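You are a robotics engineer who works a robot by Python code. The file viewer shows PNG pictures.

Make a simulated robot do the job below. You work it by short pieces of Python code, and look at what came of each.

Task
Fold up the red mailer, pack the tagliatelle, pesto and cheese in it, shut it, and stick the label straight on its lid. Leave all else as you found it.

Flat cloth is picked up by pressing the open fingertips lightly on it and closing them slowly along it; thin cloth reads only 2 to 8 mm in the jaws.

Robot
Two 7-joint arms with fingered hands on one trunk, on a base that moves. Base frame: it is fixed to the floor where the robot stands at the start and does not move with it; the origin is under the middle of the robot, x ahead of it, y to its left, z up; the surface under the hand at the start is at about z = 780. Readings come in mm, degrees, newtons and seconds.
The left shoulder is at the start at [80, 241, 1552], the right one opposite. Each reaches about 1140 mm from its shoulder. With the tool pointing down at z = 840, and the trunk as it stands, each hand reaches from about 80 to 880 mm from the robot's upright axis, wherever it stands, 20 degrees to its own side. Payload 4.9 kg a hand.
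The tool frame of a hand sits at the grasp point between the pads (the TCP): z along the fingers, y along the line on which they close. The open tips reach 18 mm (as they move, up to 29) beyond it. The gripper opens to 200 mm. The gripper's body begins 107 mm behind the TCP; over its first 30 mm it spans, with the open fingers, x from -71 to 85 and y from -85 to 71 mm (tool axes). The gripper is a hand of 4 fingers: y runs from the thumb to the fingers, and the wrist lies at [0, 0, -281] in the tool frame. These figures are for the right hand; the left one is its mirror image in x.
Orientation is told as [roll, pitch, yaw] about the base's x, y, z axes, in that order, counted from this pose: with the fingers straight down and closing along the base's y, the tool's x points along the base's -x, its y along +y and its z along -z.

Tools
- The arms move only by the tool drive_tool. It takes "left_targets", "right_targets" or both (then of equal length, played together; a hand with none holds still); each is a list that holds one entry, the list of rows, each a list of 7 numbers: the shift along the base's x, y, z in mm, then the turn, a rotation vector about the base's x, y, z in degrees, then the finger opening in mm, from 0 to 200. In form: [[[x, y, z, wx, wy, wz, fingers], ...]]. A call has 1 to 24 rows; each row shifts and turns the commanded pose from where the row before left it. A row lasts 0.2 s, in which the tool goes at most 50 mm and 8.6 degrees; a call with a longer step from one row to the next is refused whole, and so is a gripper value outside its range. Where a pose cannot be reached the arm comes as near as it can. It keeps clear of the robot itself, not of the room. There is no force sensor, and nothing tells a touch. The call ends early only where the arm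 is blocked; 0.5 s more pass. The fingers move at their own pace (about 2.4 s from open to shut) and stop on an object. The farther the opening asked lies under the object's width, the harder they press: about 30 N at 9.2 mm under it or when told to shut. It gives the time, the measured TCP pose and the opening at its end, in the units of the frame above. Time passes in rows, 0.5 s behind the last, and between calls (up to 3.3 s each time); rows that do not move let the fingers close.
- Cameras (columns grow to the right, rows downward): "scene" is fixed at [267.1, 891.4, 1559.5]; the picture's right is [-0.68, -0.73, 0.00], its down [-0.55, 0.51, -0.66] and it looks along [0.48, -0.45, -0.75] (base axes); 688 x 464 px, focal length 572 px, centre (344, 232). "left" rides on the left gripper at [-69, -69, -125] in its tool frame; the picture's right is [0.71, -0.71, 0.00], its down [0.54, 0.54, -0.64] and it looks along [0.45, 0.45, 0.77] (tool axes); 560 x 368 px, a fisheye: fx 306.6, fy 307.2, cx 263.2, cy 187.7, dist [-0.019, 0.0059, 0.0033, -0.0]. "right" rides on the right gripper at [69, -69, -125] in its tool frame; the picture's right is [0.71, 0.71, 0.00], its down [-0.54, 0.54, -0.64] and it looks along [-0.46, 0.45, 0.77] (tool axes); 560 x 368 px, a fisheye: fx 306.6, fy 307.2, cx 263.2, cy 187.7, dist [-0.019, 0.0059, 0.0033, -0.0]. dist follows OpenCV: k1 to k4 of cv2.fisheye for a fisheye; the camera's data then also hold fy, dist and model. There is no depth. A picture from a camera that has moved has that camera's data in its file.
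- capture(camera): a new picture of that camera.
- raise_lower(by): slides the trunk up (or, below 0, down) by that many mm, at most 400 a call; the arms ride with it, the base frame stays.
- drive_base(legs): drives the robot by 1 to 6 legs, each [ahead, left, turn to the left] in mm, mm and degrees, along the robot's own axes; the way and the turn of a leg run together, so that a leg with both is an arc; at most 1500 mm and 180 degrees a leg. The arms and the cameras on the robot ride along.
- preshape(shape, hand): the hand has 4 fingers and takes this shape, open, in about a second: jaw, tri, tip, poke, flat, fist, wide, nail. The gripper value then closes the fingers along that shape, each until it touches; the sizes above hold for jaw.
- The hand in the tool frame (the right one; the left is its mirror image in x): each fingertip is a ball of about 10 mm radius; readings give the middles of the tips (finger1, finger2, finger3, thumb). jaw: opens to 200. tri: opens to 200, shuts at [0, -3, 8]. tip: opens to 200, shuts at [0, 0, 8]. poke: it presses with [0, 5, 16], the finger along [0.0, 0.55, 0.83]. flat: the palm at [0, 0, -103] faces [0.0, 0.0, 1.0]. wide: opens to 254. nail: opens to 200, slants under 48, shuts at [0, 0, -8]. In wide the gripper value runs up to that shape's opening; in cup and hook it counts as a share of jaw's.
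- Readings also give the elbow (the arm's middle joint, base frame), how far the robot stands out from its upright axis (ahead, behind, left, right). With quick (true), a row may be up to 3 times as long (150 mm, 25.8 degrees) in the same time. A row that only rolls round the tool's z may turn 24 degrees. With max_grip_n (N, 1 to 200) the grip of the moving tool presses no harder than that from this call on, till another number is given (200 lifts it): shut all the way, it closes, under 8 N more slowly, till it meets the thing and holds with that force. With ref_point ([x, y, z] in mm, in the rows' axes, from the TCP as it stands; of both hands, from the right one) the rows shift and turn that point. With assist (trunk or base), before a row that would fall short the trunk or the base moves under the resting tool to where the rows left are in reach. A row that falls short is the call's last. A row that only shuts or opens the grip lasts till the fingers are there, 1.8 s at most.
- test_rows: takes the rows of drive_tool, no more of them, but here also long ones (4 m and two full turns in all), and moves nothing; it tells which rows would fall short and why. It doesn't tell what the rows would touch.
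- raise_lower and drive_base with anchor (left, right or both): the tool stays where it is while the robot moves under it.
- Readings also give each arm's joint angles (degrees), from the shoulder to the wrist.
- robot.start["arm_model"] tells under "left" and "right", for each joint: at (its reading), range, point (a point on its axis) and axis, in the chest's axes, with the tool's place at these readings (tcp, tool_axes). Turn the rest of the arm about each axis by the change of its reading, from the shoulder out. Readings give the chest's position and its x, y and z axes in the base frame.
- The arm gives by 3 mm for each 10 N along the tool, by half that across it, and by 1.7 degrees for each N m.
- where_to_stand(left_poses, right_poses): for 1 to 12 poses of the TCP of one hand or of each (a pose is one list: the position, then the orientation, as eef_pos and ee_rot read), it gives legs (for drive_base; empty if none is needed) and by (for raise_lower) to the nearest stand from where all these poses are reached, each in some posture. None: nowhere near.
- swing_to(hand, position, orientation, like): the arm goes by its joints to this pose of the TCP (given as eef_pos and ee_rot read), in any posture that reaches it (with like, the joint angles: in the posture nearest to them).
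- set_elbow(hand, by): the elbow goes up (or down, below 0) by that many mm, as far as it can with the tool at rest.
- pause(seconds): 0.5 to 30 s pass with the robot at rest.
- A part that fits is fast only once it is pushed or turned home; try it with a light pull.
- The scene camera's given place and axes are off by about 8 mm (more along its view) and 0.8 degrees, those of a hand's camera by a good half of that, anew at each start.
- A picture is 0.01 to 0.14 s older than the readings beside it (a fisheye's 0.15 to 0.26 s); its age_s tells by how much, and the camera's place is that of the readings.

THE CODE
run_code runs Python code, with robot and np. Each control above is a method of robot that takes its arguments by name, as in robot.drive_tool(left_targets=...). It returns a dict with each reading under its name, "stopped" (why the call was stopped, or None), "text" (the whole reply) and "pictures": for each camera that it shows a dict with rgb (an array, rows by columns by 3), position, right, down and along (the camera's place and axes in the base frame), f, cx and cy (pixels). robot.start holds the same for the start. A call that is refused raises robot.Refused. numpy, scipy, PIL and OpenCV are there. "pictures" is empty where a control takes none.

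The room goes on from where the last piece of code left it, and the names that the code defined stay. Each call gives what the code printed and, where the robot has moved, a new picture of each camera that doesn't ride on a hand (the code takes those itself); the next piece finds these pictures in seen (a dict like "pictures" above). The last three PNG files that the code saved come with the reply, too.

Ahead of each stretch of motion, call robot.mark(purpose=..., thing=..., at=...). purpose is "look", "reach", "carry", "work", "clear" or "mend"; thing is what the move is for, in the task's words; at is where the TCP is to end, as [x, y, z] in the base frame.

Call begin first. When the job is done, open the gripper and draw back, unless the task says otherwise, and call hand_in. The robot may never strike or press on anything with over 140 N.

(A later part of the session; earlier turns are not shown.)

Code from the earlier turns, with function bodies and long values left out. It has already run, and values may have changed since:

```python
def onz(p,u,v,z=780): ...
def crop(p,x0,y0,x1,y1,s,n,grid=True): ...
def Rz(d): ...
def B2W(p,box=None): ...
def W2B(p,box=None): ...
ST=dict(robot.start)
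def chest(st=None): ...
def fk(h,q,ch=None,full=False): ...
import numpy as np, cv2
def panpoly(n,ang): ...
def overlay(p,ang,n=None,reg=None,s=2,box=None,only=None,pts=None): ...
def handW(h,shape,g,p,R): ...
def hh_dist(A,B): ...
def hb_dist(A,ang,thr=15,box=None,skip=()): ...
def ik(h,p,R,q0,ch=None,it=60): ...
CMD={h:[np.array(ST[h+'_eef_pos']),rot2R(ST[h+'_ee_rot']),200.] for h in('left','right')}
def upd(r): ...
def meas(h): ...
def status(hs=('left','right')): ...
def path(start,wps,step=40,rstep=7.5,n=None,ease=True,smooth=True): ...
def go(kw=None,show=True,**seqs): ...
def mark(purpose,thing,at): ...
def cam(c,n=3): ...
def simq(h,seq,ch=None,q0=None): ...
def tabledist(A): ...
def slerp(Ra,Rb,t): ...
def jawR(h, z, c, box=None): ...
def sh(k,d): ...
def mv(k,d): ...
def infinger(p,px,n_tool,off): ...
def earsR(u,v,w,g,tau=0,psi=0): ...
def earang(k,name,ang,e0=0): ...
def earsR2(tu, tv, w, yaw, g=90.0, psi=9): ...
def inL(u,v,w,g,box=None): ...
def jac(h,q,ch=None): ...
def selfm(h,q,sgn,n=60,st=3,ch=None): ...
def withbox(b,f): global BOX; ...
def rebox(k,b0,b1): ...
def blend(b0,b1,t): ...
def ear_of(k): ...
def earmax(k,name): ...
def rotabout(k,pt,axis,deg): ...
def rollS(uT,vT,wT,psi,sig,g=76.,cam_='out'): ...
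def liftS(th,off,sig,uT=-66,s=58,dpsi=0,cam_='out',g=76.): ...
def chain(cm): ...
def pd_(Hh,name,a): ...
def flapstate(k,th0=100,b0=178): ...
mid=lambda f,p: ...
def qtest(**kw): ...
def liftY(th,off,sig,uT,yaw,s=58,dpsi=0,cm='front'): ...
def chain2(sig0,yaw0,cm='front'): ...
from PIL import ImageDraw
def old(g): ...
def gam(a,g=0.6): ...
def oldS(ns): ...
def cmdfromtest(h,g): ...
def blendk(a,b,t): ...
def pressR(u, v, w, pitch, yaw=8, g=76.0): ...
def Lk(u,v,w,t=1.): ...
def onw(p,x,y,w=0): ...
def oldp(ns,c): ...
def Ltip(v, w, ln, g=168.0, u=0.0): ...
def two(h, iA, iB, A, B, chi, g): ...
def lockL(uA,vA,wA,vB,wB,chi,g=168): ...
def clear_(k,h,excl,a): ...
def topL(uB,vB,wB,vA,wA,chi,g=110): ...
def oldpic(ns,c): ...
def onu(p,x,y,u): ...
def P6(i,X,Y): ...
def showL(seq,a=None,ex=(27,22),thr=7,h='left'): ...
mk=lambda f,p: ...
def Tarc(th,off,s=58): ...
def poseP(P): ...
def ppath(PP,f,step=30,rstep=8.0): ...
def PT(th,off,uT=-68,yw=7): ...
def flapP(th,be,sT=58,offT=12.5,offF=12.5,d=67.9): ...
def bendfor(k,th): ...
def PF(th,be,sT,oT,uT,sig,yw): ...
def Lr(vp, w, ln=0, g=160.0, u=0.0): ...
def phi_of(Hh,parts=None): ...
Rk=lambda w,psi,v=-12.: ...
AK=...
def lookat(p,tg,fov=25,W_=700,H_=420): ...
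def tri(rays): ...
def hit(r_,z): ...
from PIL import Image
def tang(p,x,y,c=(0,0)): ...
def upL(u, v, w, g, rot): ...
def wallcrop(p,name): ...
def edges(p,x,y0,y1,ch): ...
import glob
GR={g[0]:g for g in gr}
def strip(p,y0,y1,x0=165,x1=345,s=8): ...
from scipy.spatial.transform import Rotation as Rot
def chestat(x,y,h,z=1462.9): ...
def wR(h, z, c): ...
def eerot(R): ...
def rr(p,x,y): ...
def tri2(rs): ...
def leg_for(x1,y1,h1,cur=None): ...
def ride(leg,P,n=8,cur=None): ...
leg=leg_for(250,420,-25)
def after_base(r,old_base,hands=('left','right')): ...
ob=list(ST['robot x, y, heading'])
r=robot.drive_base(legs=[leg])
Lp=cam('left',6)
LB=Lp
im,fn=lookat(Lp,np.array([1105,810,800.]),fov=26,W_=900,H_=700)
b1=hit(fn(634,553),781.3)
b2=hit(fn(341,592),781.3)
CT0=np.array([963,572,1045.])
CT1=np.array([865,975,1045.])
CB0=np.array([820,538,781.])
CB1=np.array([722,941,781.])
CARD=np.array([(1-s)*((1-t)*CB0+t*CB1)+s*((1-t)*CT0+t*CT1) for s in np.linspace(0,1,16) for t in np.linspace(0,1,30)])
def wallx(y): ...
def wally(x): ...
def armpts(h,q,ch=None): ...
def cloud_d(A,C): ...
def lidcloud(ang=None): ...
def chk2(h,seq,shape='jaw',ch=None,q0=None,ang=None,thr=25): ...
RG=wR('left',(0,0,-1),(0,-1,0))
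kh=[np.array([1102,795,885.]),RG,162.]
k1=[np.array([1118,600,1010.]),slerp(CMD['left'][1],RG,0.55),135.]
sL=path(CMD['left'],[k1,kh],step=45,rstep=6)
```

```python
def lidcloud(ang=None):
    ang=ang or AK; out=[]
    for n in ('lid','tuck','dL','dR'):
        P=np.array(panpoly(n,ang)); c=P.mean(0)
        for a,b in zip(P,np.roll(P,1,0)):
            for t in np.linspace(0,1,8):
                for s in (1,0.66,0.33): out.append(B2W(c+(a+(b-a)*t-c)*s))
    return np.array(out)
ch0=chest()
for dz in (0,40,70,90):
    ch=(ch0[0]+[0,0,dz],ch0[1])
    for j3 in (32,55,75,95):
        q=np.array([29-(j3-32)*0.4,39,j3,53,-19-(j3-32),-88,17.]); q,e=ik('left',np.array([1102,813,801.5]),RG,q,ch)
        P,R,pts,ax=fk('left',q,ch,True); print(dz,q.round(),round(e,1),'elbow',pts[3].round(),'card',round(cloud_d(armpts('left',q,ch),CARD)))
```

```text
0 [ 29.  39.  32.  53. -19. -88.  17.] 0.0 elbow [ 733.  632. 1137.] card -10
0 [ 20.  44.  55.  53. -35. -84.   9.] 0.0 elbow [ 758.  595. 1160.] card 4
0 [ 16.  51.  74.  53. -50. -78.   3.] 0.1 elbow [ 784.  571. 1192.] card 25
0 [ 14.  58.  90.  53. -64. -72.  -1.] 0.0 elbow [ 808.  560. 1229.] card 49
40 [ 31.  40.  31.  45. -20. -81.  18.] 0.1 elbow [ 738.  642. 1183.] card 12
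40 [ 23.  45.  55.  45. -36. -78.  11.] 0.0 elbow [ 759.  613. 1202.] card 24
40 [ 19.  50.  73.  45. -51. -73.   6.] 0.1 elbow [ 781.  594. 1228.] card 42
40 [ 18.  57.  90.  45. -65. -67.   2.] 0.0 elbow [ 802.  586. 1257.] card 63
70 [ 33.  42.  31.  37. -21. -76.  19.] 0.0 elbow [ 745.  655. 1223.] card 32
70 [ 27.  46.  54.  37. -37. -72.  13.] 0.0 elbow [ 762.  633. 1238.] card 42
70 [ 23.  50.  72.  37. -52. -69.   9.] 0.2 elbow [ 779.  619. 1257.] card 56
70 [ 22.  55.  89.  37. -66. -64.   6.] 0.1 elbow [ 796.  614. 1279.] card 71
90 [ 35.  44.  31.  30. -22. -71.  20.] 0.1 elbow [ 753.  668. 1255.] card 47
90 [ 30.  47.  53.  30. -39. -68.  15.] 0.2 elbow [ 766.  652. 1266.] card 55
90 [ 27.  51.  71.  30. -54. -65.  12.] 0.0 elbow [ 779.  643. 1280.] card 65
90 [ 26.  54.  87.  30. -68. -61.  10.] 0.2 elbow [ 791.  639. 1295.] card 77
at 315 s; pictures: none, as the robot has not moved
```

```python
r=robot.raise_lower(by=80,anchor='left'); print(r['stopped'], [l for l in r['text'].split('\n') if not l.startswith(('left_','right_'))])
after_base(r,ob); status()
kh=[np.array([1102,800,870.]),RG,162.]
k1=[np.array([1118,600,1010.]),slerp(CMD['left'][1],RG,0.55),135.]
sL=path(CMD['left'],[k1,kh],step=45,rstep=6)
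chk2('left',sL+[[np.array([1102,813,801.5]),RG,162.]]); print(qtest(left=sL+[[np.array([1102,813,801.5]),RG,162.]]))
```

```text
None ['time_s: 316.9', 'trunk travel left (down, up): [-561.0, 279.0]', 'robot x, y, heading: [252.3, 407.7, -25.6]', 'stands out: [832.0, 300.0, 480.0, 467.0]', 'chest position: [256.6, 407.1, 1542.8]', 'chest axes: [[0.9024, -0.4309, -0.0035], [0.4309, 0.9024, 0.0], [0.0032, -0.0015, 1.0]]']
t 316.9 stopped None base [252.3, 407.7, -25.6] chest [256.6, 407.1, 1542.8]
left p [1105.3  435.7 1077.5] box [316.9 432.8 293.9] err [0. 0. 0.] rerr [0. 0. 0.] g 109.9 
   q [-3.9, 27.9, 24.8, 96.4, -4.8, -104.1, 17.4] elbow [645.0, 488.7, 1162.8] 
   tips [[-64.2, 0.4, 8.2], [0.3, 64.8, 8.2], [64.7, -0.1, 8.7], [0.0, -65.0, 8.5]]
right p [ 543.3 -161.6 1005.4] box [-181.8 -218.2  221.8] err [0. 0. 0.] rerr [0. 0. 0.] g 76.3 
   q [15.3, -3.8, 7.2, 125.8, 6.6, -108.1, -64.5] elbow [226.7, 146.0, 1094.0] 
   tips [[47.0, 0.3, 8.4], [-0.2, 47.4, 8.1], [-48.0, -0.5, 8.1], [-0.3, -47.5, 8.1]]
0 [1108.  456. 1071.] 113 q [-3, 29, 25, 94, -6, -104, 17, 0] card h/a 116 181 lid a 276 wall 67 950 tab 257 {}
1 [1112.  497. 1056.] 119 q [0, 29, 27, 92, -7, -104, 18, 0] card h/a 107 165 lid a 287 wall 64 985 tab 244 {}
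2 [1116.  536. 1040.] 125 q [3, 30, 28, 89, -9, -104, 18, 0] card h/a 87 150 lid a 299 wall 63 1011 tab 230 {}
3 [1118.  575. 1023.] 131 q [6, 31, 29, 85, -10, -104, 18, 0] card h/a 69 137 lid a 311 wall 64 1023 tab 214 {}
4 [1118.  612. 1004.] 137 q [9, 32, 30, 82, -12, -103, 19, 0] card h/a 61 126 lid a 323 wall 67 1035 tab 196 {}
5 [1117.  649.  983.] 141 q [12, 32, 30, 78, -13, -101, 18, 0] card h/a 67 113 lid a 337 wall 70 1049 tab 176 {}
6 [1116.  685.  960.] 146 q [15, 33, 31, 74, -14, -98, 17, 0] card h/a 81 101 lid a 350 wall 75 1059 tab 155 {}
7 [1113.  720.  936.] 151 q [18, 34, 32, 69, -15, -96, 17, 0] card h/a 98 88 lid a 365 wall 82 1059 tab 132 {}
8 [1109.  754.  909.] 155 q [22, 36, 32, 63, -17, -92, 17, 0] card h/a 108 77 lid a 381 wall 87 1059 tab 107 {}
9 [1104.  787.  882.] 160 q [26, 37, 32, 56, -19, -88, 18, 0] card h/a 117 66 lid a 400 wall 91 1059 tab 81 {}
10 [1102.  800.  870.] 162 q [27, 38, 32, 53, -20, -87, 18, 0] card h/a 122 62 lid a 409 wall 92 1059 tab 71 {}
11 [1102.  813.  802.] 162 q [33, 43, 32, 34, -22, -73, 19, 0] card h/a 144 39 lid a 438 wall 93 1059 tab 2 {}
OK
at 317 s; pictures: scene
```

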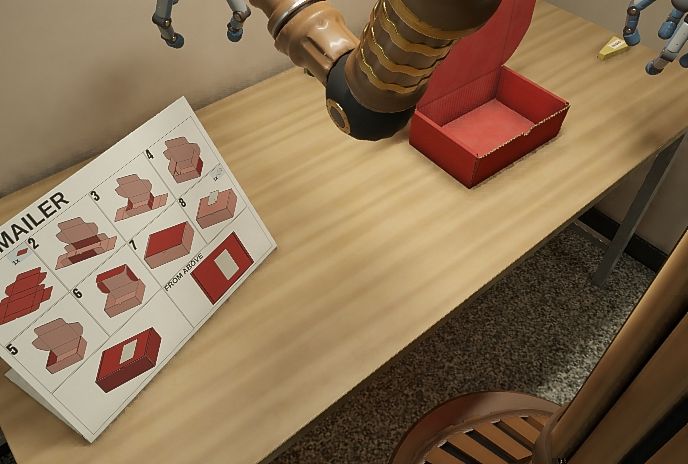

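```python
for h in ('left','right'):
    try:
        c=cmdfromtest(h,CMD[h][2]); print(h,c[0].round(1),CMD[h][0].round(1),np.degrees(Rot.from_matrix(c[1]@CMD[h][1].T).as_rotvec()).round(2))
    except Exception as e: print('err',e)
mark('reach','tagliatelle',[1102,813,801.5])
go(left=sL)
Lp=cam('left',5); LC_=Lp
Image.fromarray(Lp['rgb']).resize((1120,736),Image.LANCZOS).save('l.png')
```

```text
left [1104.6  435.6 1078. ] [1104.6  435.6 1078. ] [0. 0. 0.]
right [ 543.6 -161.8 1005.4] [ 543.6 -161.8 1005.4] [0. 0. 0.]
["left joints allow a turn about the tool's z of: [200.0, -170.0]"]
t 320.3 stopped None base [252.3, 407.7, -25.6] chest [256.9, 408.0, 1542.6]
left p [1103.6  799.   867.6] box [278.5 794.1  84. ] err [ 1.6 -1.  -2.4] rerr [0.6 0.  0.2] g 160.4 
   q [27.3, 37.5, 31.5, 54.2, -18.9, -87.1, 18.5] elbow [728.5, 624.2, 1208.4] 
   tips [[-90.3, -0.2, 7.9], [0.3, 89.5, 8.8], [89.7, -0.5, 9.0], [0.1, -90.9, 7.8]]
right p [ 544.  -161.7 1007.3] box [-181.1 -218.3  223.7] err [0.4 0.1 1.9] rerr [-0.2 -0.3 -0.4] g 76.3 
   q [15.4, -3.7, 7.3, 125.8, 6.6, -108.1, -64.6] elbow [226.7, 146.0, 1094.0] 
   tips [[47.0, 0.3, 8.4], [-0.2, 47.4, 8.1], [-48.0, -0.5, 8.1], [-0.3, -47.5, 8.1]]
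at 320 s; pictures: scene, l.png
```

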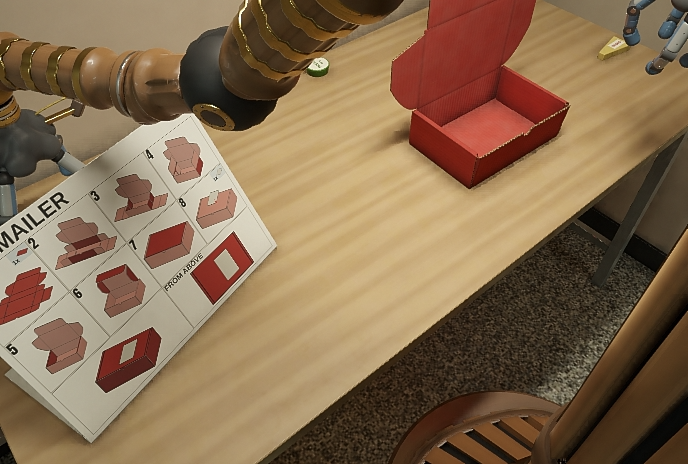

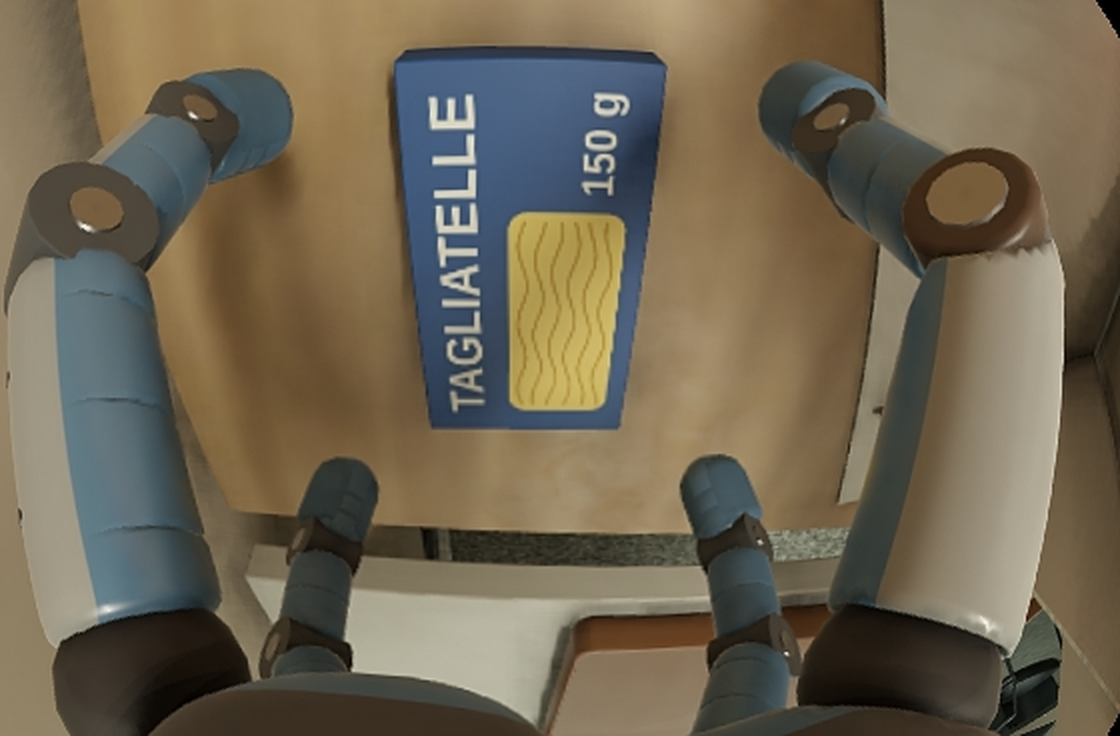

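```python
for h_ in (19,21,23):
    C=np.array([onz(LC_,x/2,y/2,781.3+h_) for x,y in [(394,62),(667,67),(619,428),(431,429)]]); print(h_,C[:,:2].round(1).tolist(),C.mean(0).round(1))
print([onz(LC_,x/2,y/2,781.3).round(1) for x,y in [(405,51),(654,53)]])
print(tri2([rr(LC_,197,31),fn(637,503)]),tri2([rr(LC_,215.5,214.5),fn(521,179)]))
```

```text
19 [[1146.0, 736.8], [1060.6, 738.5], [1063.2, 897.4], [1148.5, 897.7]] [1104.6  817.6  800.3]
21 [[1145.6, 736.4], [1061.1, 738.1], [1063.6, 895.4], [1148.0, 895.6]] [1104.6  816.4  802.3]
23 [[1145.1, 736.0], [1061.5, 737.7], [1064.1, 893.3], [1147.6, 893.5]] [1104.6  815.1  804.3]
[array([1145.9,  736.7,  781.3]), array([1061.2,  737.6,  781.3])]
(array([1145.53,  737.23,  798.42]), [0.9, 0.9]) (array([1152.52,  918.44,  780.29]), [0.5, 0.5])
at 320 s; pictures: none, as the robot has not moved
```

```python
RG2=Rz(-0.5)@RG
kg=[np.array([1103.2,817,803.3]),RG2,158.]
km=[np.array([1103,815,835.]),RG2,160.]
sL=path(CMD['left'],[km,kg],step=28,rstep=5)
print(qtest(left=sL))
go(left=sL,show=False); status(('left',))
print('card clearance',cloud_d(armpts('left',np.array(ST['left_joint angles'])),CARD))
if abs(ST['left_eef_pos'][2]-802)<3.5 and ST['stopped'] is None:
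    go(left=[[kg[0],kg[1],105.]],kw=dict(max_grip_n=16))
Lp=cam('left',3)
Image.fromarray(Lp['rgb']).resize((1120,736),Image.LANCZOS).save('l.png')
```

```text
OK
["left joints allow a turn about the tool's z of: [200.0, -160.0]"]
t 321.5 stopped None base [252.3, 407.7, -25.6] chest [257.1, 408.2, 1542.6]
left p [1106.   817.1  803.9] box [279.1 812.3  20.3] err [2.8 0.1 0.6] rerr [0.6 0.3 0.3] g 156.5 
   q [33.5, 42.0, 30.3, 35.8, -21.0, -74.4, 19.1] elbow [747.9, 658.9, 1234.4] 
   tips [[-87.5, 0.0, 8.7], [-0.7, 89.2, 7.9], [88.3, 0.6, 8.9], [-0.1, -88.9, 9.0]]
card clearance 39.929605051351665
["left joints allow a turn about the tool's z of: [200.0, -160.0]"]
t 324.0 stopped None base [252.3, 407.7, -25.6] chest [257.3, 408.4, 1542.6]
left p [1104.8  816.2  802.1] box [278.  811.3  18.5] err [ 1.6 -0.8 -1.2] rerr [0.5 0.2 0.3] g 116.1 
   q [33.5, 41.9, 30.3, 35.9, -20.9, -74.4, 19.1] elbow [746.0, 662.8, 1231.9] 
   tips [[-62.7, 3.3, 7.7], [-3.4, 63.1, 8.2], [64.6, -4.4, 7.9], [-0.4, -71.9, 8.1]]
right p [ 544.1 -161.6 1007.3] box [-181.1 -218.2  223.7] err [0.5 0.2 1.9] rerr [-0.2 -0.3 -0.4] g 76.3 
   q [15.4, -3.7, 7.3, 125.8, 6.6, -108.1, -64.6] elbow [226.7, 146.0, 1094.0] 
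   tips [[47.0, 0.3, 8.4], [-0.2, 47.4, 8.1], [-48.0, -0.5, 8.1], [-0.3, -47.5, 8.1]]
at 324 s; pictures: scene, l.png
```

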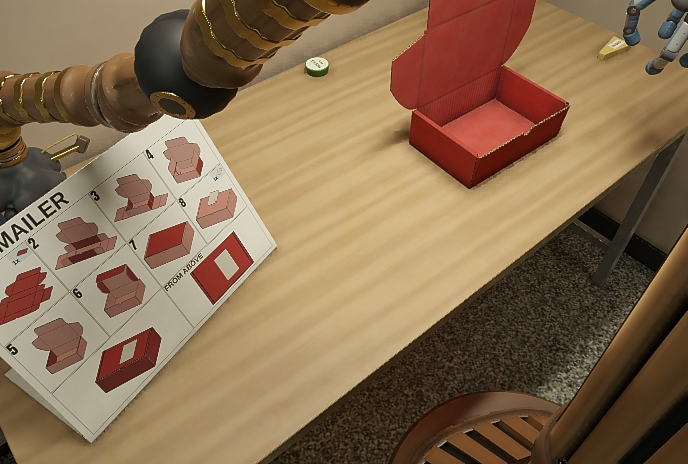

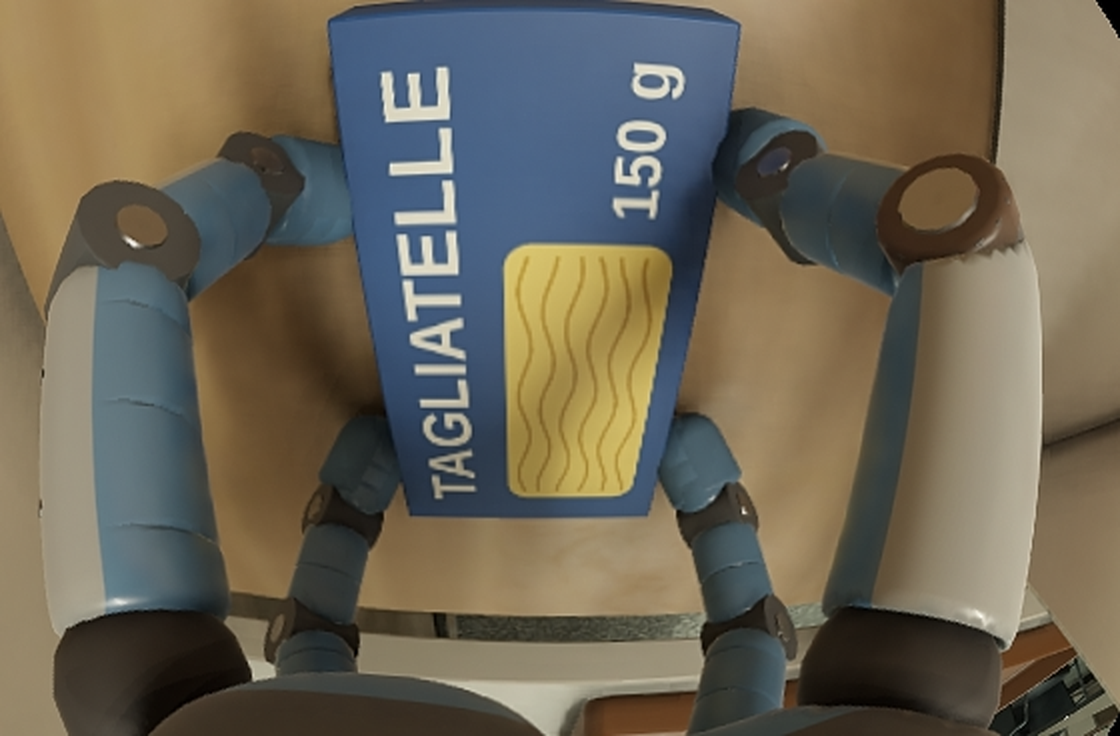

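```python
G=105.
RB_=jawR('left',(0,0,-1),(0,-1,0))   # upright, camera to the box's right
Rm=lambda t,pit=0: Rot.from_rotvec(np.radians(-pit)*np.array([0.4,0.9,0])).as_matrix()@slerp(RG2,RB_,t)
W_=[[np.array([1103,815,835.]),RG2,G],[np.array([1108,765,905.]),RG2,G],[np.array([1115,620,955.]),Rm(0.2,2),G],[np.array([1085,470,960.]),Rm(0.4,4),G],[np.array([965,400,955.]),Rm(0.6,6),G],
    [np.array([820,370,945.]),Rm(0.8,6),G],[np.array([738,260,935.]),Rm(1,3),G],[B2W((-18,90,138)),Rm(1,0),G],[B2W((-6,2,118)),RB_,G]]
sL=path(CMD['left'],W_,step=48,rstep=6)
print(len(sL))
def carton(k):
    R=k[1]@RG2.T; P=np.array([[a,b,c] for a in (-42.5,0,42.5) for b in np.linspace(-79,79,7) for c in (-21,0)])
    P=(R@Rz(-0.5)@P.T).T+k[0]; return np.hstack([P,np.zeros((len(P),1)),np.full((len(P),1),99)])
sq=[[k[0],k[1],116.] for k in sL]
chk2('left',sq,thr=45)
for i,k in enumerate(sL):
    C=carton(k); d=hb_dist(C,AK,45); c=cloud_d(C,CARD)
    if d or c<90: print(i,'carton',d,round(c))
print(hh_dist(handW('left','jaw',116,sL[-1][0],sL[-1][1]),handW('right','jaw',76,*CMD['right'][:2])))
print(qtest(left=sL[:24]))
```

```text
26
0 [1103.  816.  825.] 116 q [32, 41, 31, 41, -20, -78, 18, 0] card h/a 145 46 lid a 432 wall 100 1060 tab 26 {}
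1 [1104.  803.  865.] 116 q [28, 39, 31, 51, -19, -86, 18, 0] card h/a 126 60 lid a 414 wall 98 1060 tab 66 {}
2 [1107.  772.  899.] 116 q [24, 37, 31, 59, -18, -92, 19, 0] card h/a 115 74 lid a 394 wall 92 1060 tab 100 {}
3 [1110.  739.  920.] 116 q [21, 36, 31, 64, -18, -95, 21, 0] card h/a 108 83 lid a 376 wall 88 1060 tab 121 {}
4 [1112.  698.  938.] 116 q [17, 35, 31, 68, -17, -98, 24, 0] card h/a 100 91 lid a 357 wall 84 1060 tab 137 {}
5 [1114.  654.  950.] 116 q [13, 35, 31, 70, -16, -99, 27, 0] card h/a 87 98 lid a 336 wall 79 1053 tab 149 {}
6 [1115.  612.  955.] 116 q [9, 34, 31, 72, -16, -100, 31, 0] card h/a 84 102 lid a 316 wall 77 1036 tab 154 {}
7 [1111.  566.  958.] 116 q [5, 33, 30, 74, -15, -100, 34, 0] card h/a 76 107 lid a 293 wall 79 1018 tab 156 {}
8 [1102.  520.  959.] 116 q [1, 32, 30, 76, -14, -101, 38, 0] card h/a 73 117 lid a 270 wall 85 991 tab 156 {}
9 [1090.  481.  960.] 116 q [-3, 30, 30, 78, -14, -101, 41, 0] card h/a 66 124 lid a 253 wall 95 951 tab 157 {}
10 [1071.  452.  960.] 116 q [-7, 28, 30, 81, -12, -102, 44, 0] card h/a 66 128 lid a 242 wall 113 922 tab 156 {}
11 [1034.  428.  958.] 116 q [-11, 24, 30, 88, -11, -104, 48, 0] card h/a 67 127 lid a 236 wall 150 895 tab 154 {}
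12 [989. 408. 956.] 116 q [-16, 18, 30, 95, -8, -105, 52, 0] card h/a 80 133 lid a 215 wall 194 873 tab 151 {}
13 [948. 395. 954.] 116 q [-20, 13, 29, 101, -6, -106, 56, 0] card h/a 94 145 lid a 187 wall 235 857 tab 148 {}
14 [903. 388. 951.] 116 q [-24, 8, 29, 107, -4, -108, 60, 0] card h/a 111 163 lid a 167 wall 279 846 tab 146 {}
15 [859. 381. 948.] 116 q [-27, 2, 27, 112, -1, -108, 66, 0] card h/a 116 187 lid a 157 wall 323 836 tab 143 {}
16 [821. 370. 945.] 116 q [-30, -2, 25, 115, 0, -108, 71, 0] card h/a 128 214 lid a 152 wall 360 823 tab 140 {}
17 [787. 347. 942.] 116 q [-33, -3, 22, 117, 0, -109, 76, 0] card h/a 157 248 lid a 143 wall 391 796 tab 138 {}
18 [756. 310. 939.] 116 q [-35, -3, 19, 116, 0, -109, 82, 0] card h/a 200 291 lid a 132 wall 418 755 tab 135 {'dL': (38.3, 0)}
19 [739. 269. 936.] 116 q [-38, 0, 16, 113, -1, -110, 86, 0] card h/a 241 329 lid a 122 wall 431 712 tab 133 {}
20 [738. 228. 932.] 116 q [-39, 4, 15, 108, -2, -110, 88, 0] card h/a 278 347 lid a 100 wall 428 671 tab 131 {'lid': (44.0, 0), 'dL': (43.6, 0), 'oL': (44.8, 37), 'sL': (43.8, 37)}
21 [738. 185. 928.] 116 q [-40, 9, 14, 102, -3, -109, 90, 0] card h/a 318 355 lid a 76 wall 424 627 tab 128 {'lid': (38.4, 0), 'tuck': (44.6, 50), 'dL': (40.2, 10)}
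22 [737. 141. 923.] 116 q [-41, 13, 13, 95, -3, -108, 92, 0] card h/a 359 367 lid a 66 wall 421 582 tab 124 {'F': (43.7, 37), 'lid': (33.0, 0), 'tuck': (31.7, 50), 'eFL': (44.2, 27), 'dL': (33.0, 10), 'oL': (39.2, 27), 'sL': (38.5, 27), 'iL': (42.6, 27)}
23 [738.  98. 916.] 116 q [-42, 18, 12, 87, -4, -105, 94, 0] card h/a 398 383 lid a 60 wall 417 539 tab 117 {'F': (40.0, 37), 'lid': (27.4, 50), 'tuck': (26.2, 50), 'eFL': (39.7, 27), 'eBL': (42.6, 17), 'dL': (28.0, 10), 'oL': (36.5, 27), 'sL': (32.1, 17), 'iL': (32.7, 17)}
24 [740.  56. 906.] 116 q [-43, 23, 12, 79, -5, -101, 96, 0] card h/a 437 399 lid a 54 wall 412 497 tab 107 {'F': (36.1, 37), 'lid': (20.2, 50), 'tuck': (20.2, 50), 'dL': (40.7, 10)}
25 [741.  40. 902.] 116 q [-43, 25, 11, 75, -5, -100, 96, 0] card h/a 452 406 lid a 51 wall 410 481 tab 102 {'F': (35.0, 37), 'B': (40.8, 17), 'lid': (17.6, 50), 'tuck': (17.8, 50)}
12 carton {} 80
13 carton {} 82
14 carton {} 89
20 carton {'oL': (41.6, 99), 'sL': (40.5, 99), 'iL': (43.0, 99)} 261
21 carton {'eFL': (43.9, 99), 'oL': (39.6, 99), 'sL': (37.0, 99), 'iL': (38.1, 99)} 301
22 carton {'eFL': (38.1, 99), 'eBL': (42.5, 99), 'oL': (33.6, 99), 'sL': (32.0, 99), 'iL': (33.5, 99)} 342
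23 carton {'F': (43.8, 99), 'eFL': (32.3, 99), 'eBL': (35.7, 99), 'oL': (27.0, 99), 'sL': (26.2, 99), 'iL': (29.0, 99)} 382
24 carton {'F': (43.2, 99), 'eFL': (39.4, 99), 'eBL': (41.1, 99), 'oL': (38.6, 99), 'sL': (31.6, 99), 'iL': (31.2, 99)} 420
25 carton {'F': (43.7, 99), 'iL': (44.5, 99)} 436
(114.0, 51, 10)
OK
at 324 s; pictures: scene
```

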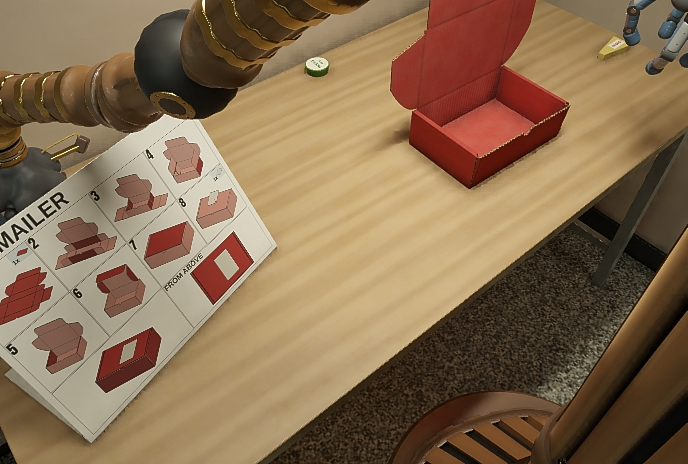

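```python
mark('carry','tagliatelle',B2W((-2,0,22)))
go(left=sL[:2],show=False)
Lq=cam('left',1); bl=Lq['rgb'][20:250,190:330].astype(int); frac=((bl[...,2]>bl[...,0]+15)|(bl[...,0]>bl[...,2]+70)).mean(); print('g',ST['left_gripper_width'],frac)
t_=qtest(left=sL[2:]); print(t_)
if 110<ST['left_gripper_width']<122 and t_=='OK':
    go(left=sL[2:])
Lp=cam('left',4); S=cam('scene')
Image.fromarray(Lp['rgb']).resize((1120,736),Image.LANCZOS).save('l0.png')
overlay(Lp,AK,'l.png',(0,0,560,368),2)
```

```text
["left joints allow a turn about the tool's z of: [200.0, -170.0]"]
g 116.8 0.8569254658385094
OK
["left joints allow a turn about the tool's z of: [310.0, -80.0]"]
t 331.0 stopped None base [252.3, 407.7, -25.6] chest [255.9, 404.9, 1542.2]
left p [742.   38.9 903.1] box [ -4.4   1.3 119.5] err [ 1.5 -0.8  1.5] rerr [ 0.4 -0.   0.4] g 116.4 
   q [-42.7, 24.4, 11.2, 76.4, -5.0, -100.6, 96.5] elbow [517.4, 389.6, 1153.9] 
   tips [[-63.4, 1.8, 7.3], [-3.4, 63.1, 8.2], [65.1, -2.6, 8.6], [-0.4, -71.9, 8.1]]
right p [ 542.5 -162.3 1005.9] box [-182.6 -219.   222.3] err [-1.1 -0.5  0.5] rerr [ 0.  -0.6 -0.2] g 76.3 
   q [15.3, -3.7, 7.2, 125.9, 6.5, -108.2, -64.5] elbow [225.9, 146.1, 1092.1] 
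   tips [[47.0, 0.3, 8.4], [-0.2, 47.4, 8.1], [-48.0, -0.5, 8.1], [-0.3, -47.5, 8.1]]
at 331 s; pictures: scene, l0.png, l.png
```

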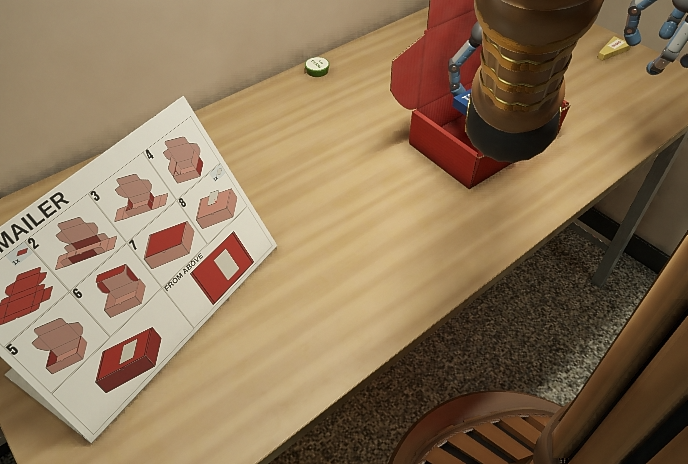

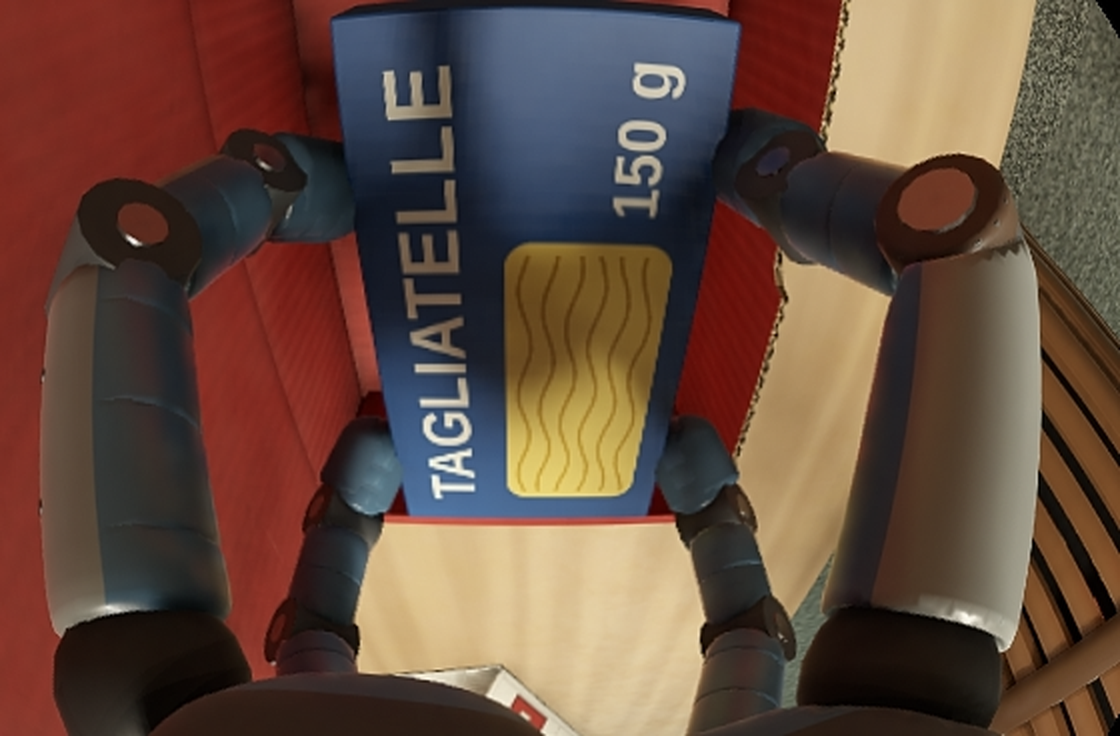

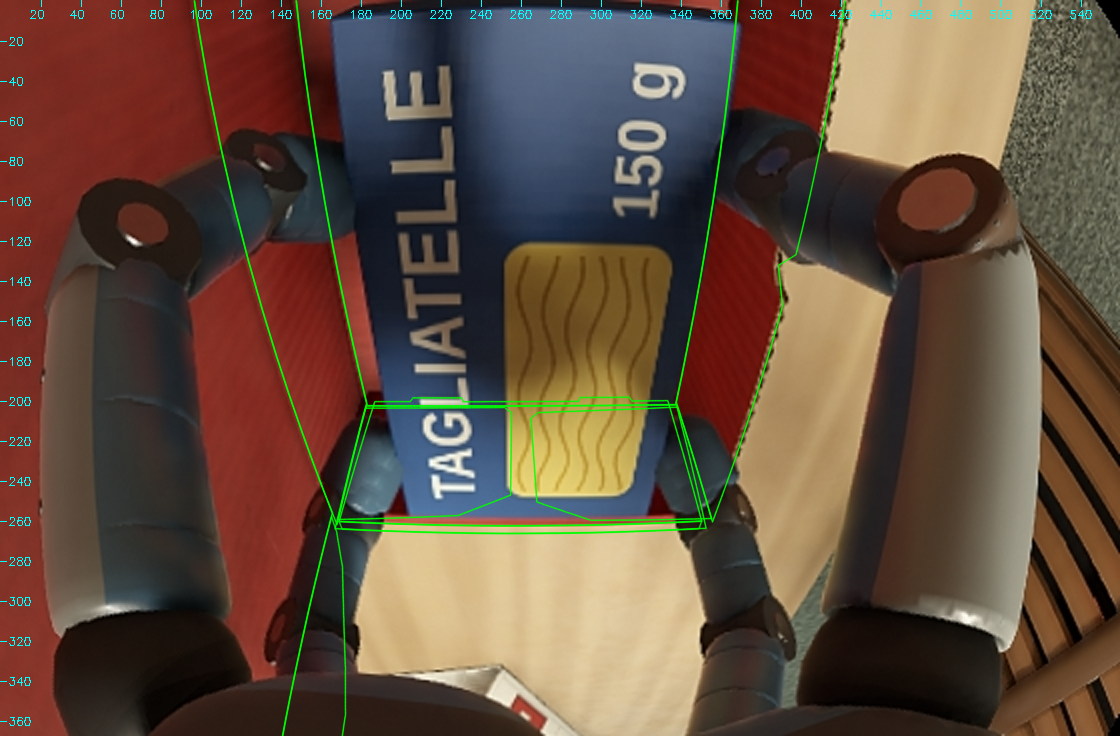

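```python
kp=[B2W((-3,-2,0))*[1,1,0]+[0,0,804.6],RB_,G]
km=[B2W((-4,-1,0))*[1,1,0]+[0,0,850],RB_,G]
sL=path(CMD['left'],[km,mv(kp,(0,0,6))],step=28,rstep=5)+[kp]
for k in sL+[[kp[0],kp[1],142.]]:
    print(k[0].round(),hb_dist(handW('left','jaw',max(k[2],116),k[0],k[1]),AK,16))
print(qtest(left=sL))
go(left=sL,show=False); status(('left',))
Lp=cam('left',3); Image.fromarray(Lp['rgb']).resize((1120,736),Image.LANCZOS).save('l.png')
```

```text
[741.  39. 890.] {}
[742.  37. 867.] {'lid': (15.9, 50)}
[742.  36. 843.] {'lid': (14.9, 50)}
[743.  36. 820.] {'F': (14.7, 31), 'lid': (14.1, 50)}
[743.  35. 811.] {'floor': (9.0, 7), 'F': (13.9, 30), 'B': (15.6, 10), 'lid': (13.8, 50)}
[743.  35. 805.] {'floor': (3.0, 7), 'F': (13.6, 30), 'B': (15.6, 10), 'lid': (13.8, 50)}
[743.  35. 805.] {'floor': (3.0, 7), 'F': (9.7, 21), 'B': (12.8, 0), 'lid': (13.0, 0)}
OK
["left joints allow a turn about the tool's z of: [290.0, -80.0]"]
t 332.5 stopped None base [252.3, 407.7, -25.6] chest [255.7, 404.9, 1542.3]
left p [743.3  33.9 804.7] box [-2.6 -3.5 21.1] err [ 0.2 -1.6  0.1] rerr [0.4 0.1 0.4] g 116.4 
   q [-41.7, 25.9, 11.2, 60.6, -5.1, -86.3, 96.9] elbow [523.9, 382.9, 1157.1] 
   tips [[-63.4, 1.8, 7.3], [-3.4, 63.1, 8.2], [65.1, -2.6, 8.6], [-0.4, -71.9, 8.1]]
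at 333 s; pictures: scene, l.png
```

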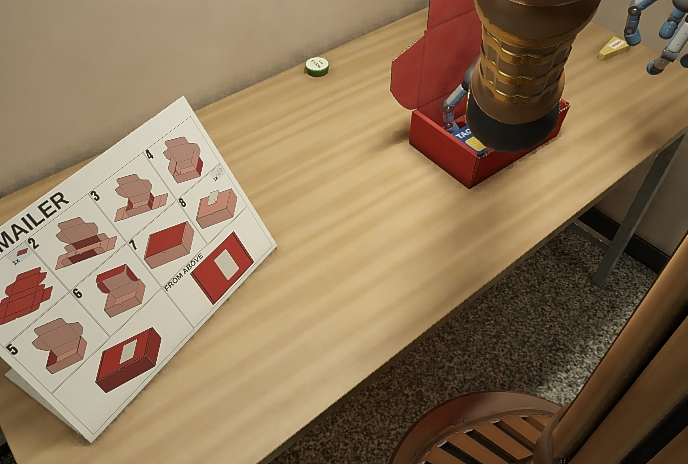

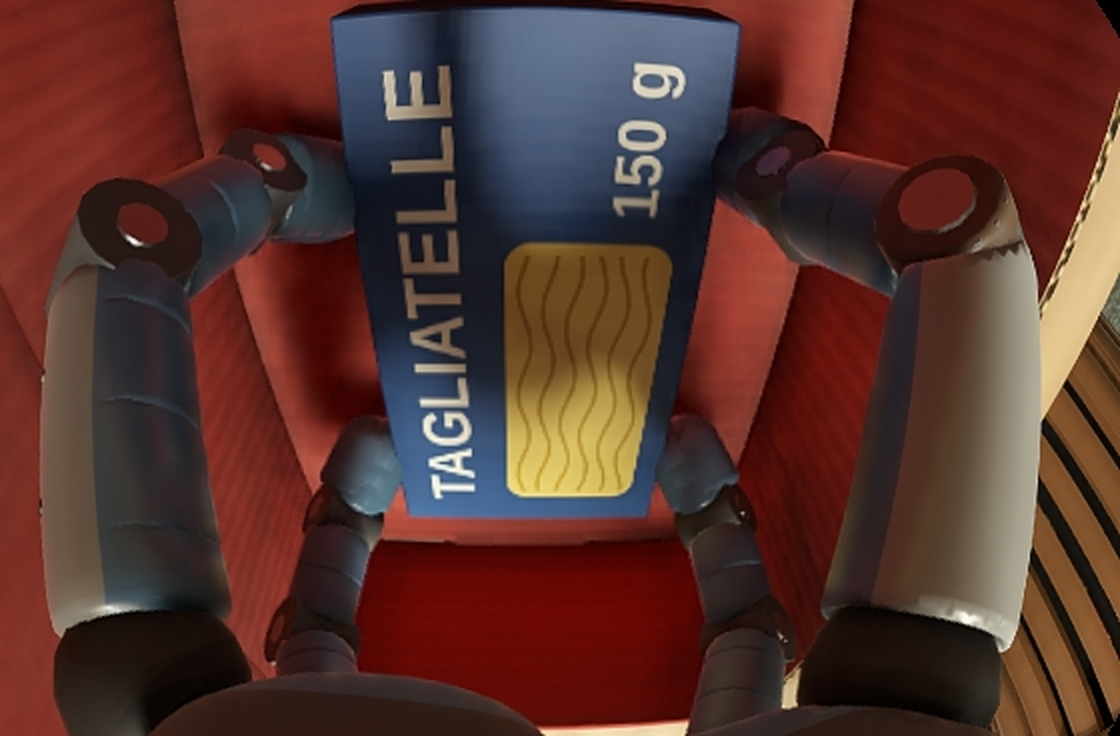

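```python
Lp=cam('left',10)
Image.fromarray(strip(Lp,258,282,x0=185,x1=345,s=8)).save('a.png')
for n in ['ANG','Arest','angL','angL2','A2','A3','A4','A5','A6','A7','A8','A9','AO','AR']:
    v=globals().get(n); print(n,{k:round(float(x),1) for k,x in v.items()} if isinstance(v,dict) else type(v))
sf=sorted(glob.glob('pics/*_scene.png'),key=lambda f:int(f[5:].split('_')[0]))
keep=[];prev=None
for f_ in sf:
    a=np.array(Image.open(f_).convert('L').resize((86,58))).astype(float)
    if prev is None or np.abs(a-prev).max()>25: keep.append(f_); prev=a
print(len(keep))
sheet=Image.new('RGB',(270*6,220*6))
for i,f_ in enumerate(keep[:36]):
    im=Image.open(f_).crop((328,0,688,293)).resize((270,220)); ImageDraw.Draw(im).text((3,3),f_[5:].split('_')[0],fill=(0,255,255)); sheet.paste(im,(270*(i%6),220*(i//6)))
sheet.save('b.png')
```

```text
ANG {'B': 51.8, 'lid': 1.0, 'eBL': 77.8, 'F': 73.0}
Arest {'B': 85.3, 'lid': 3.8, 'eBL': 77.0, 'F': 62.6, 'eFL': 74.0, 'oL': 41.3, 'sL': 12.0, 'iL': 16.9}
angL <class 'function'>
angL2 <class 'function'>
A2 {'B': 88.3, 'lid': 2.0, 'eBL': 90.0, 'F': 87.0, 'eFL': 90.0, 'oL': 88.0, 'sL': 70.0, 'iL': 72.0}
A3 {'B': 87.9, 'lid': 3.6, 'eBL': 90.0, 'F': 91.1, 'eFL': 90.0, 'oL': 91.0, 'sL': 43.0, 'iL': 31.6}
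A4 {'B': 88.3, 'lid': 2.0, 'eBL': 80.0, 'F': 71.3, 'eFL': 81.0, 'oL': 39.5, 'sL': 50.0, 'iL': 53.0}
A5 {'B': 86.0, 'lid': 1.0, 'eBL': 90.0, 'F': 86.0, 'eFL': 90.0, 'oL': 88.0, 'sL': 70.0, 'iL': 70.0}
A6 {'B': 84.0, 'lid': 1.0, 'eBL': 90.0, 'F': 86.0, 'eFL': 90.0, 'oL': 90.0, 'sL': 90.0, 'iL': 90.0}
A7 {'B': 83.0, 'lid': 2.0, 'F': 85.0, 'eFL': 90.0, 'eBL': 90.0, 'oL': 90.0, 'sL': 90.0, 'iL': 90.0}
A8 {'B': 84.2, 'lid': -0.1, 'F': 84.9, 'eFL': 90.0, 'eBL': 90.0, 'oL': 90.0, 'sL': 90.0, 'iL': 90.0, 'eBR': 38.3, 'eFR': -3.8}
A9 {'B': 84.2, 'lid': -0.1, 'F': 85.5, 'eFL': 90.0, 'eBL': 90.0, 'oL': 90.0, 'sL': 90.0, 'iL': 90.0, 'eBR': 138.0, 'eFR': 138.0}
AO {'B': 84.2, 'lid': -0.1, 'F': 84.9, 'eFL': 90.0, 'eBL': 90.0, 'oL': 90.0, 'sL': 55.0, 'iL': 105.0, 'eBR': 75.0, 'eFR': 76.0}
AR {'B': 84.2, 'lid': -0.1, 'F': 84.9, 'eFL': 90.0, 'eBL': 90.0, 'oL': 90.0, 'sL': 90.0, 'iL': 90.0, 'eBR': 75.0, 'eFR': 76.0}
107
at 333 s; pictures: a.png, b.png
```

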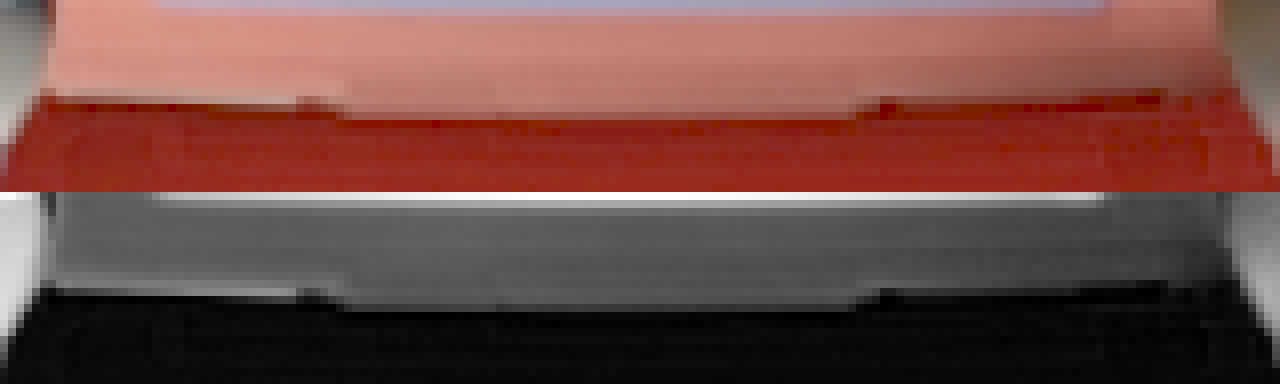

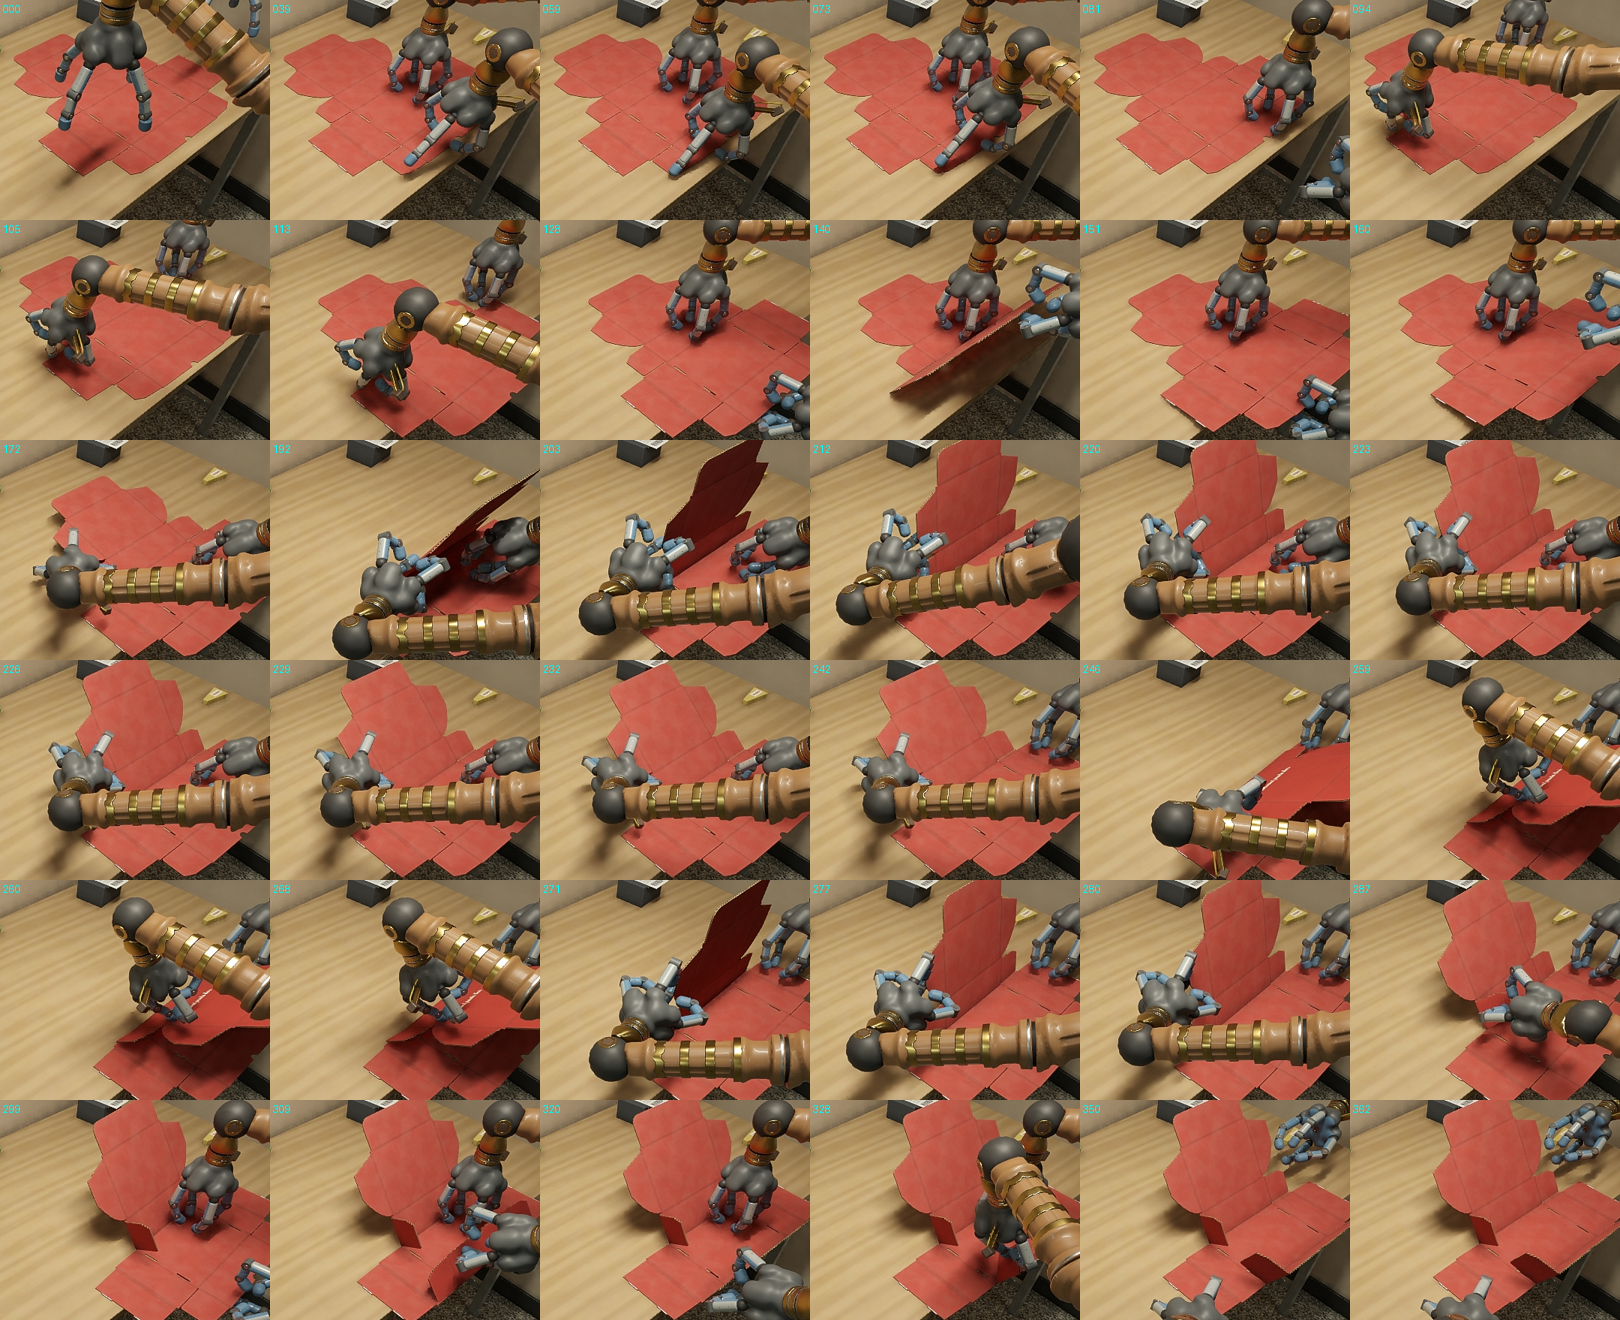

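```python
p=oldpic(GR[804],'left'); q=dict(p); q['rgb']=(255*(p['rgb']/255.)**0.7).astype(np.uint8); crop(q,360,170,430,250,12,'a.png')
p2=oldpic(GR[1011],'left'); q=dict(p2); q['rgb']=(255*(p2['rgb']/255.)**0.7).astype(np.uint8); crop(q,90,220,150,300,12,'b.png')
print(W2B(p['position']))
```

```text
[-300.71   -8.18  141.54]
at 333 s; pictures: a.png, b.png
```

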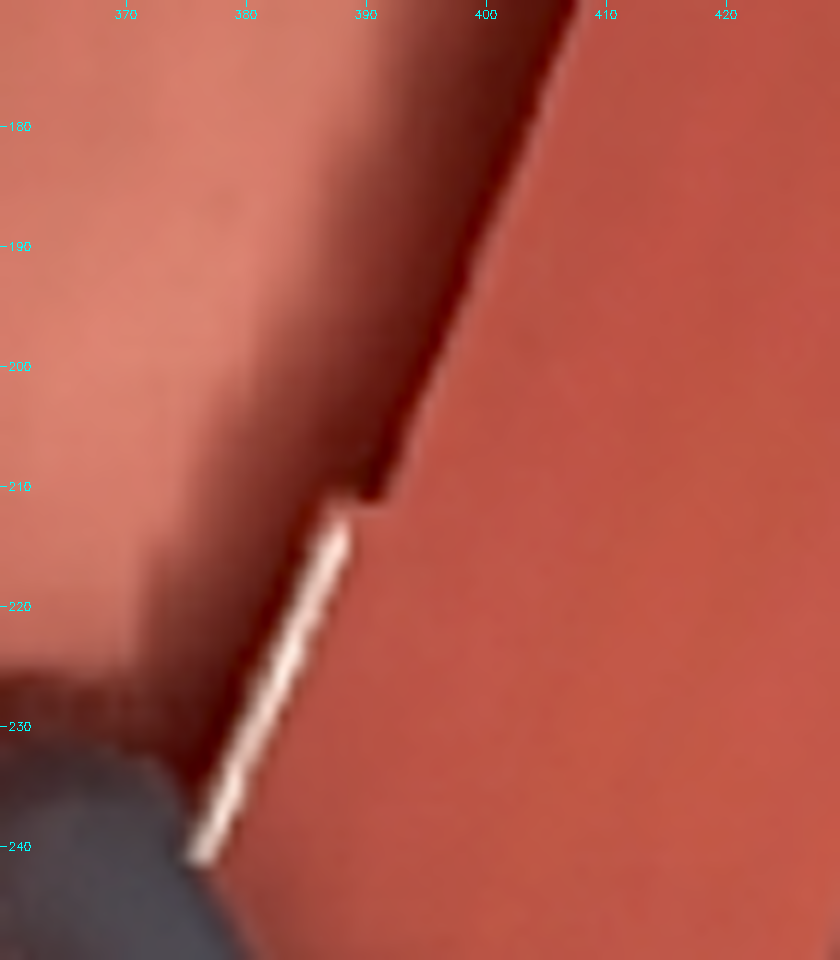

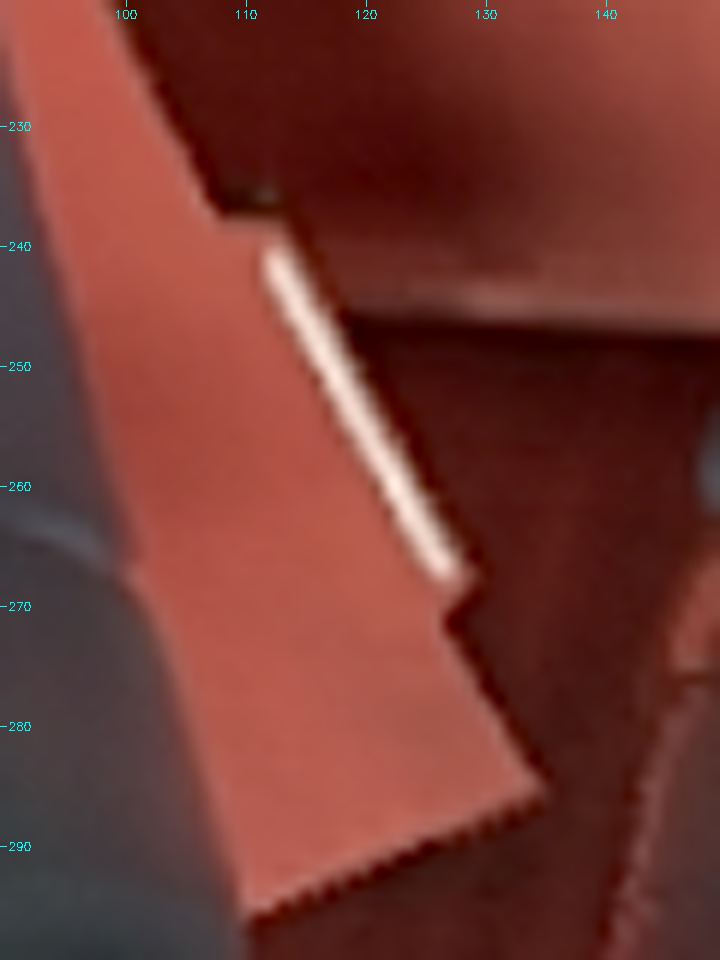

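```python
S=cam('scene',10)
crop(S,298,50,338,84,28,'a.png')
def circ_fit(p,pts,z):
    P=np.array([onz(p,x,y,z)[:2] for x,y in pts]); A=np.c_[2*P,np.ones(len(P))]; s=np.linalg.lstsq(A,(P**2).sum(1),rcond=None)[0]; return s[:2].round(1),round(float(np.sqrt(s[2]+s[0]**2+s[1]**2)),1)
print([onz(S,x,y,781.3).round() for x,y in [(200,109.5),(300,63),(400,18)]])
```

```text
[array([1249.,  406.,  781.]), array([1236.,  122.,  781.]), array([1214., -217.,  781.])]
at 333 s; pictures: a.png
```

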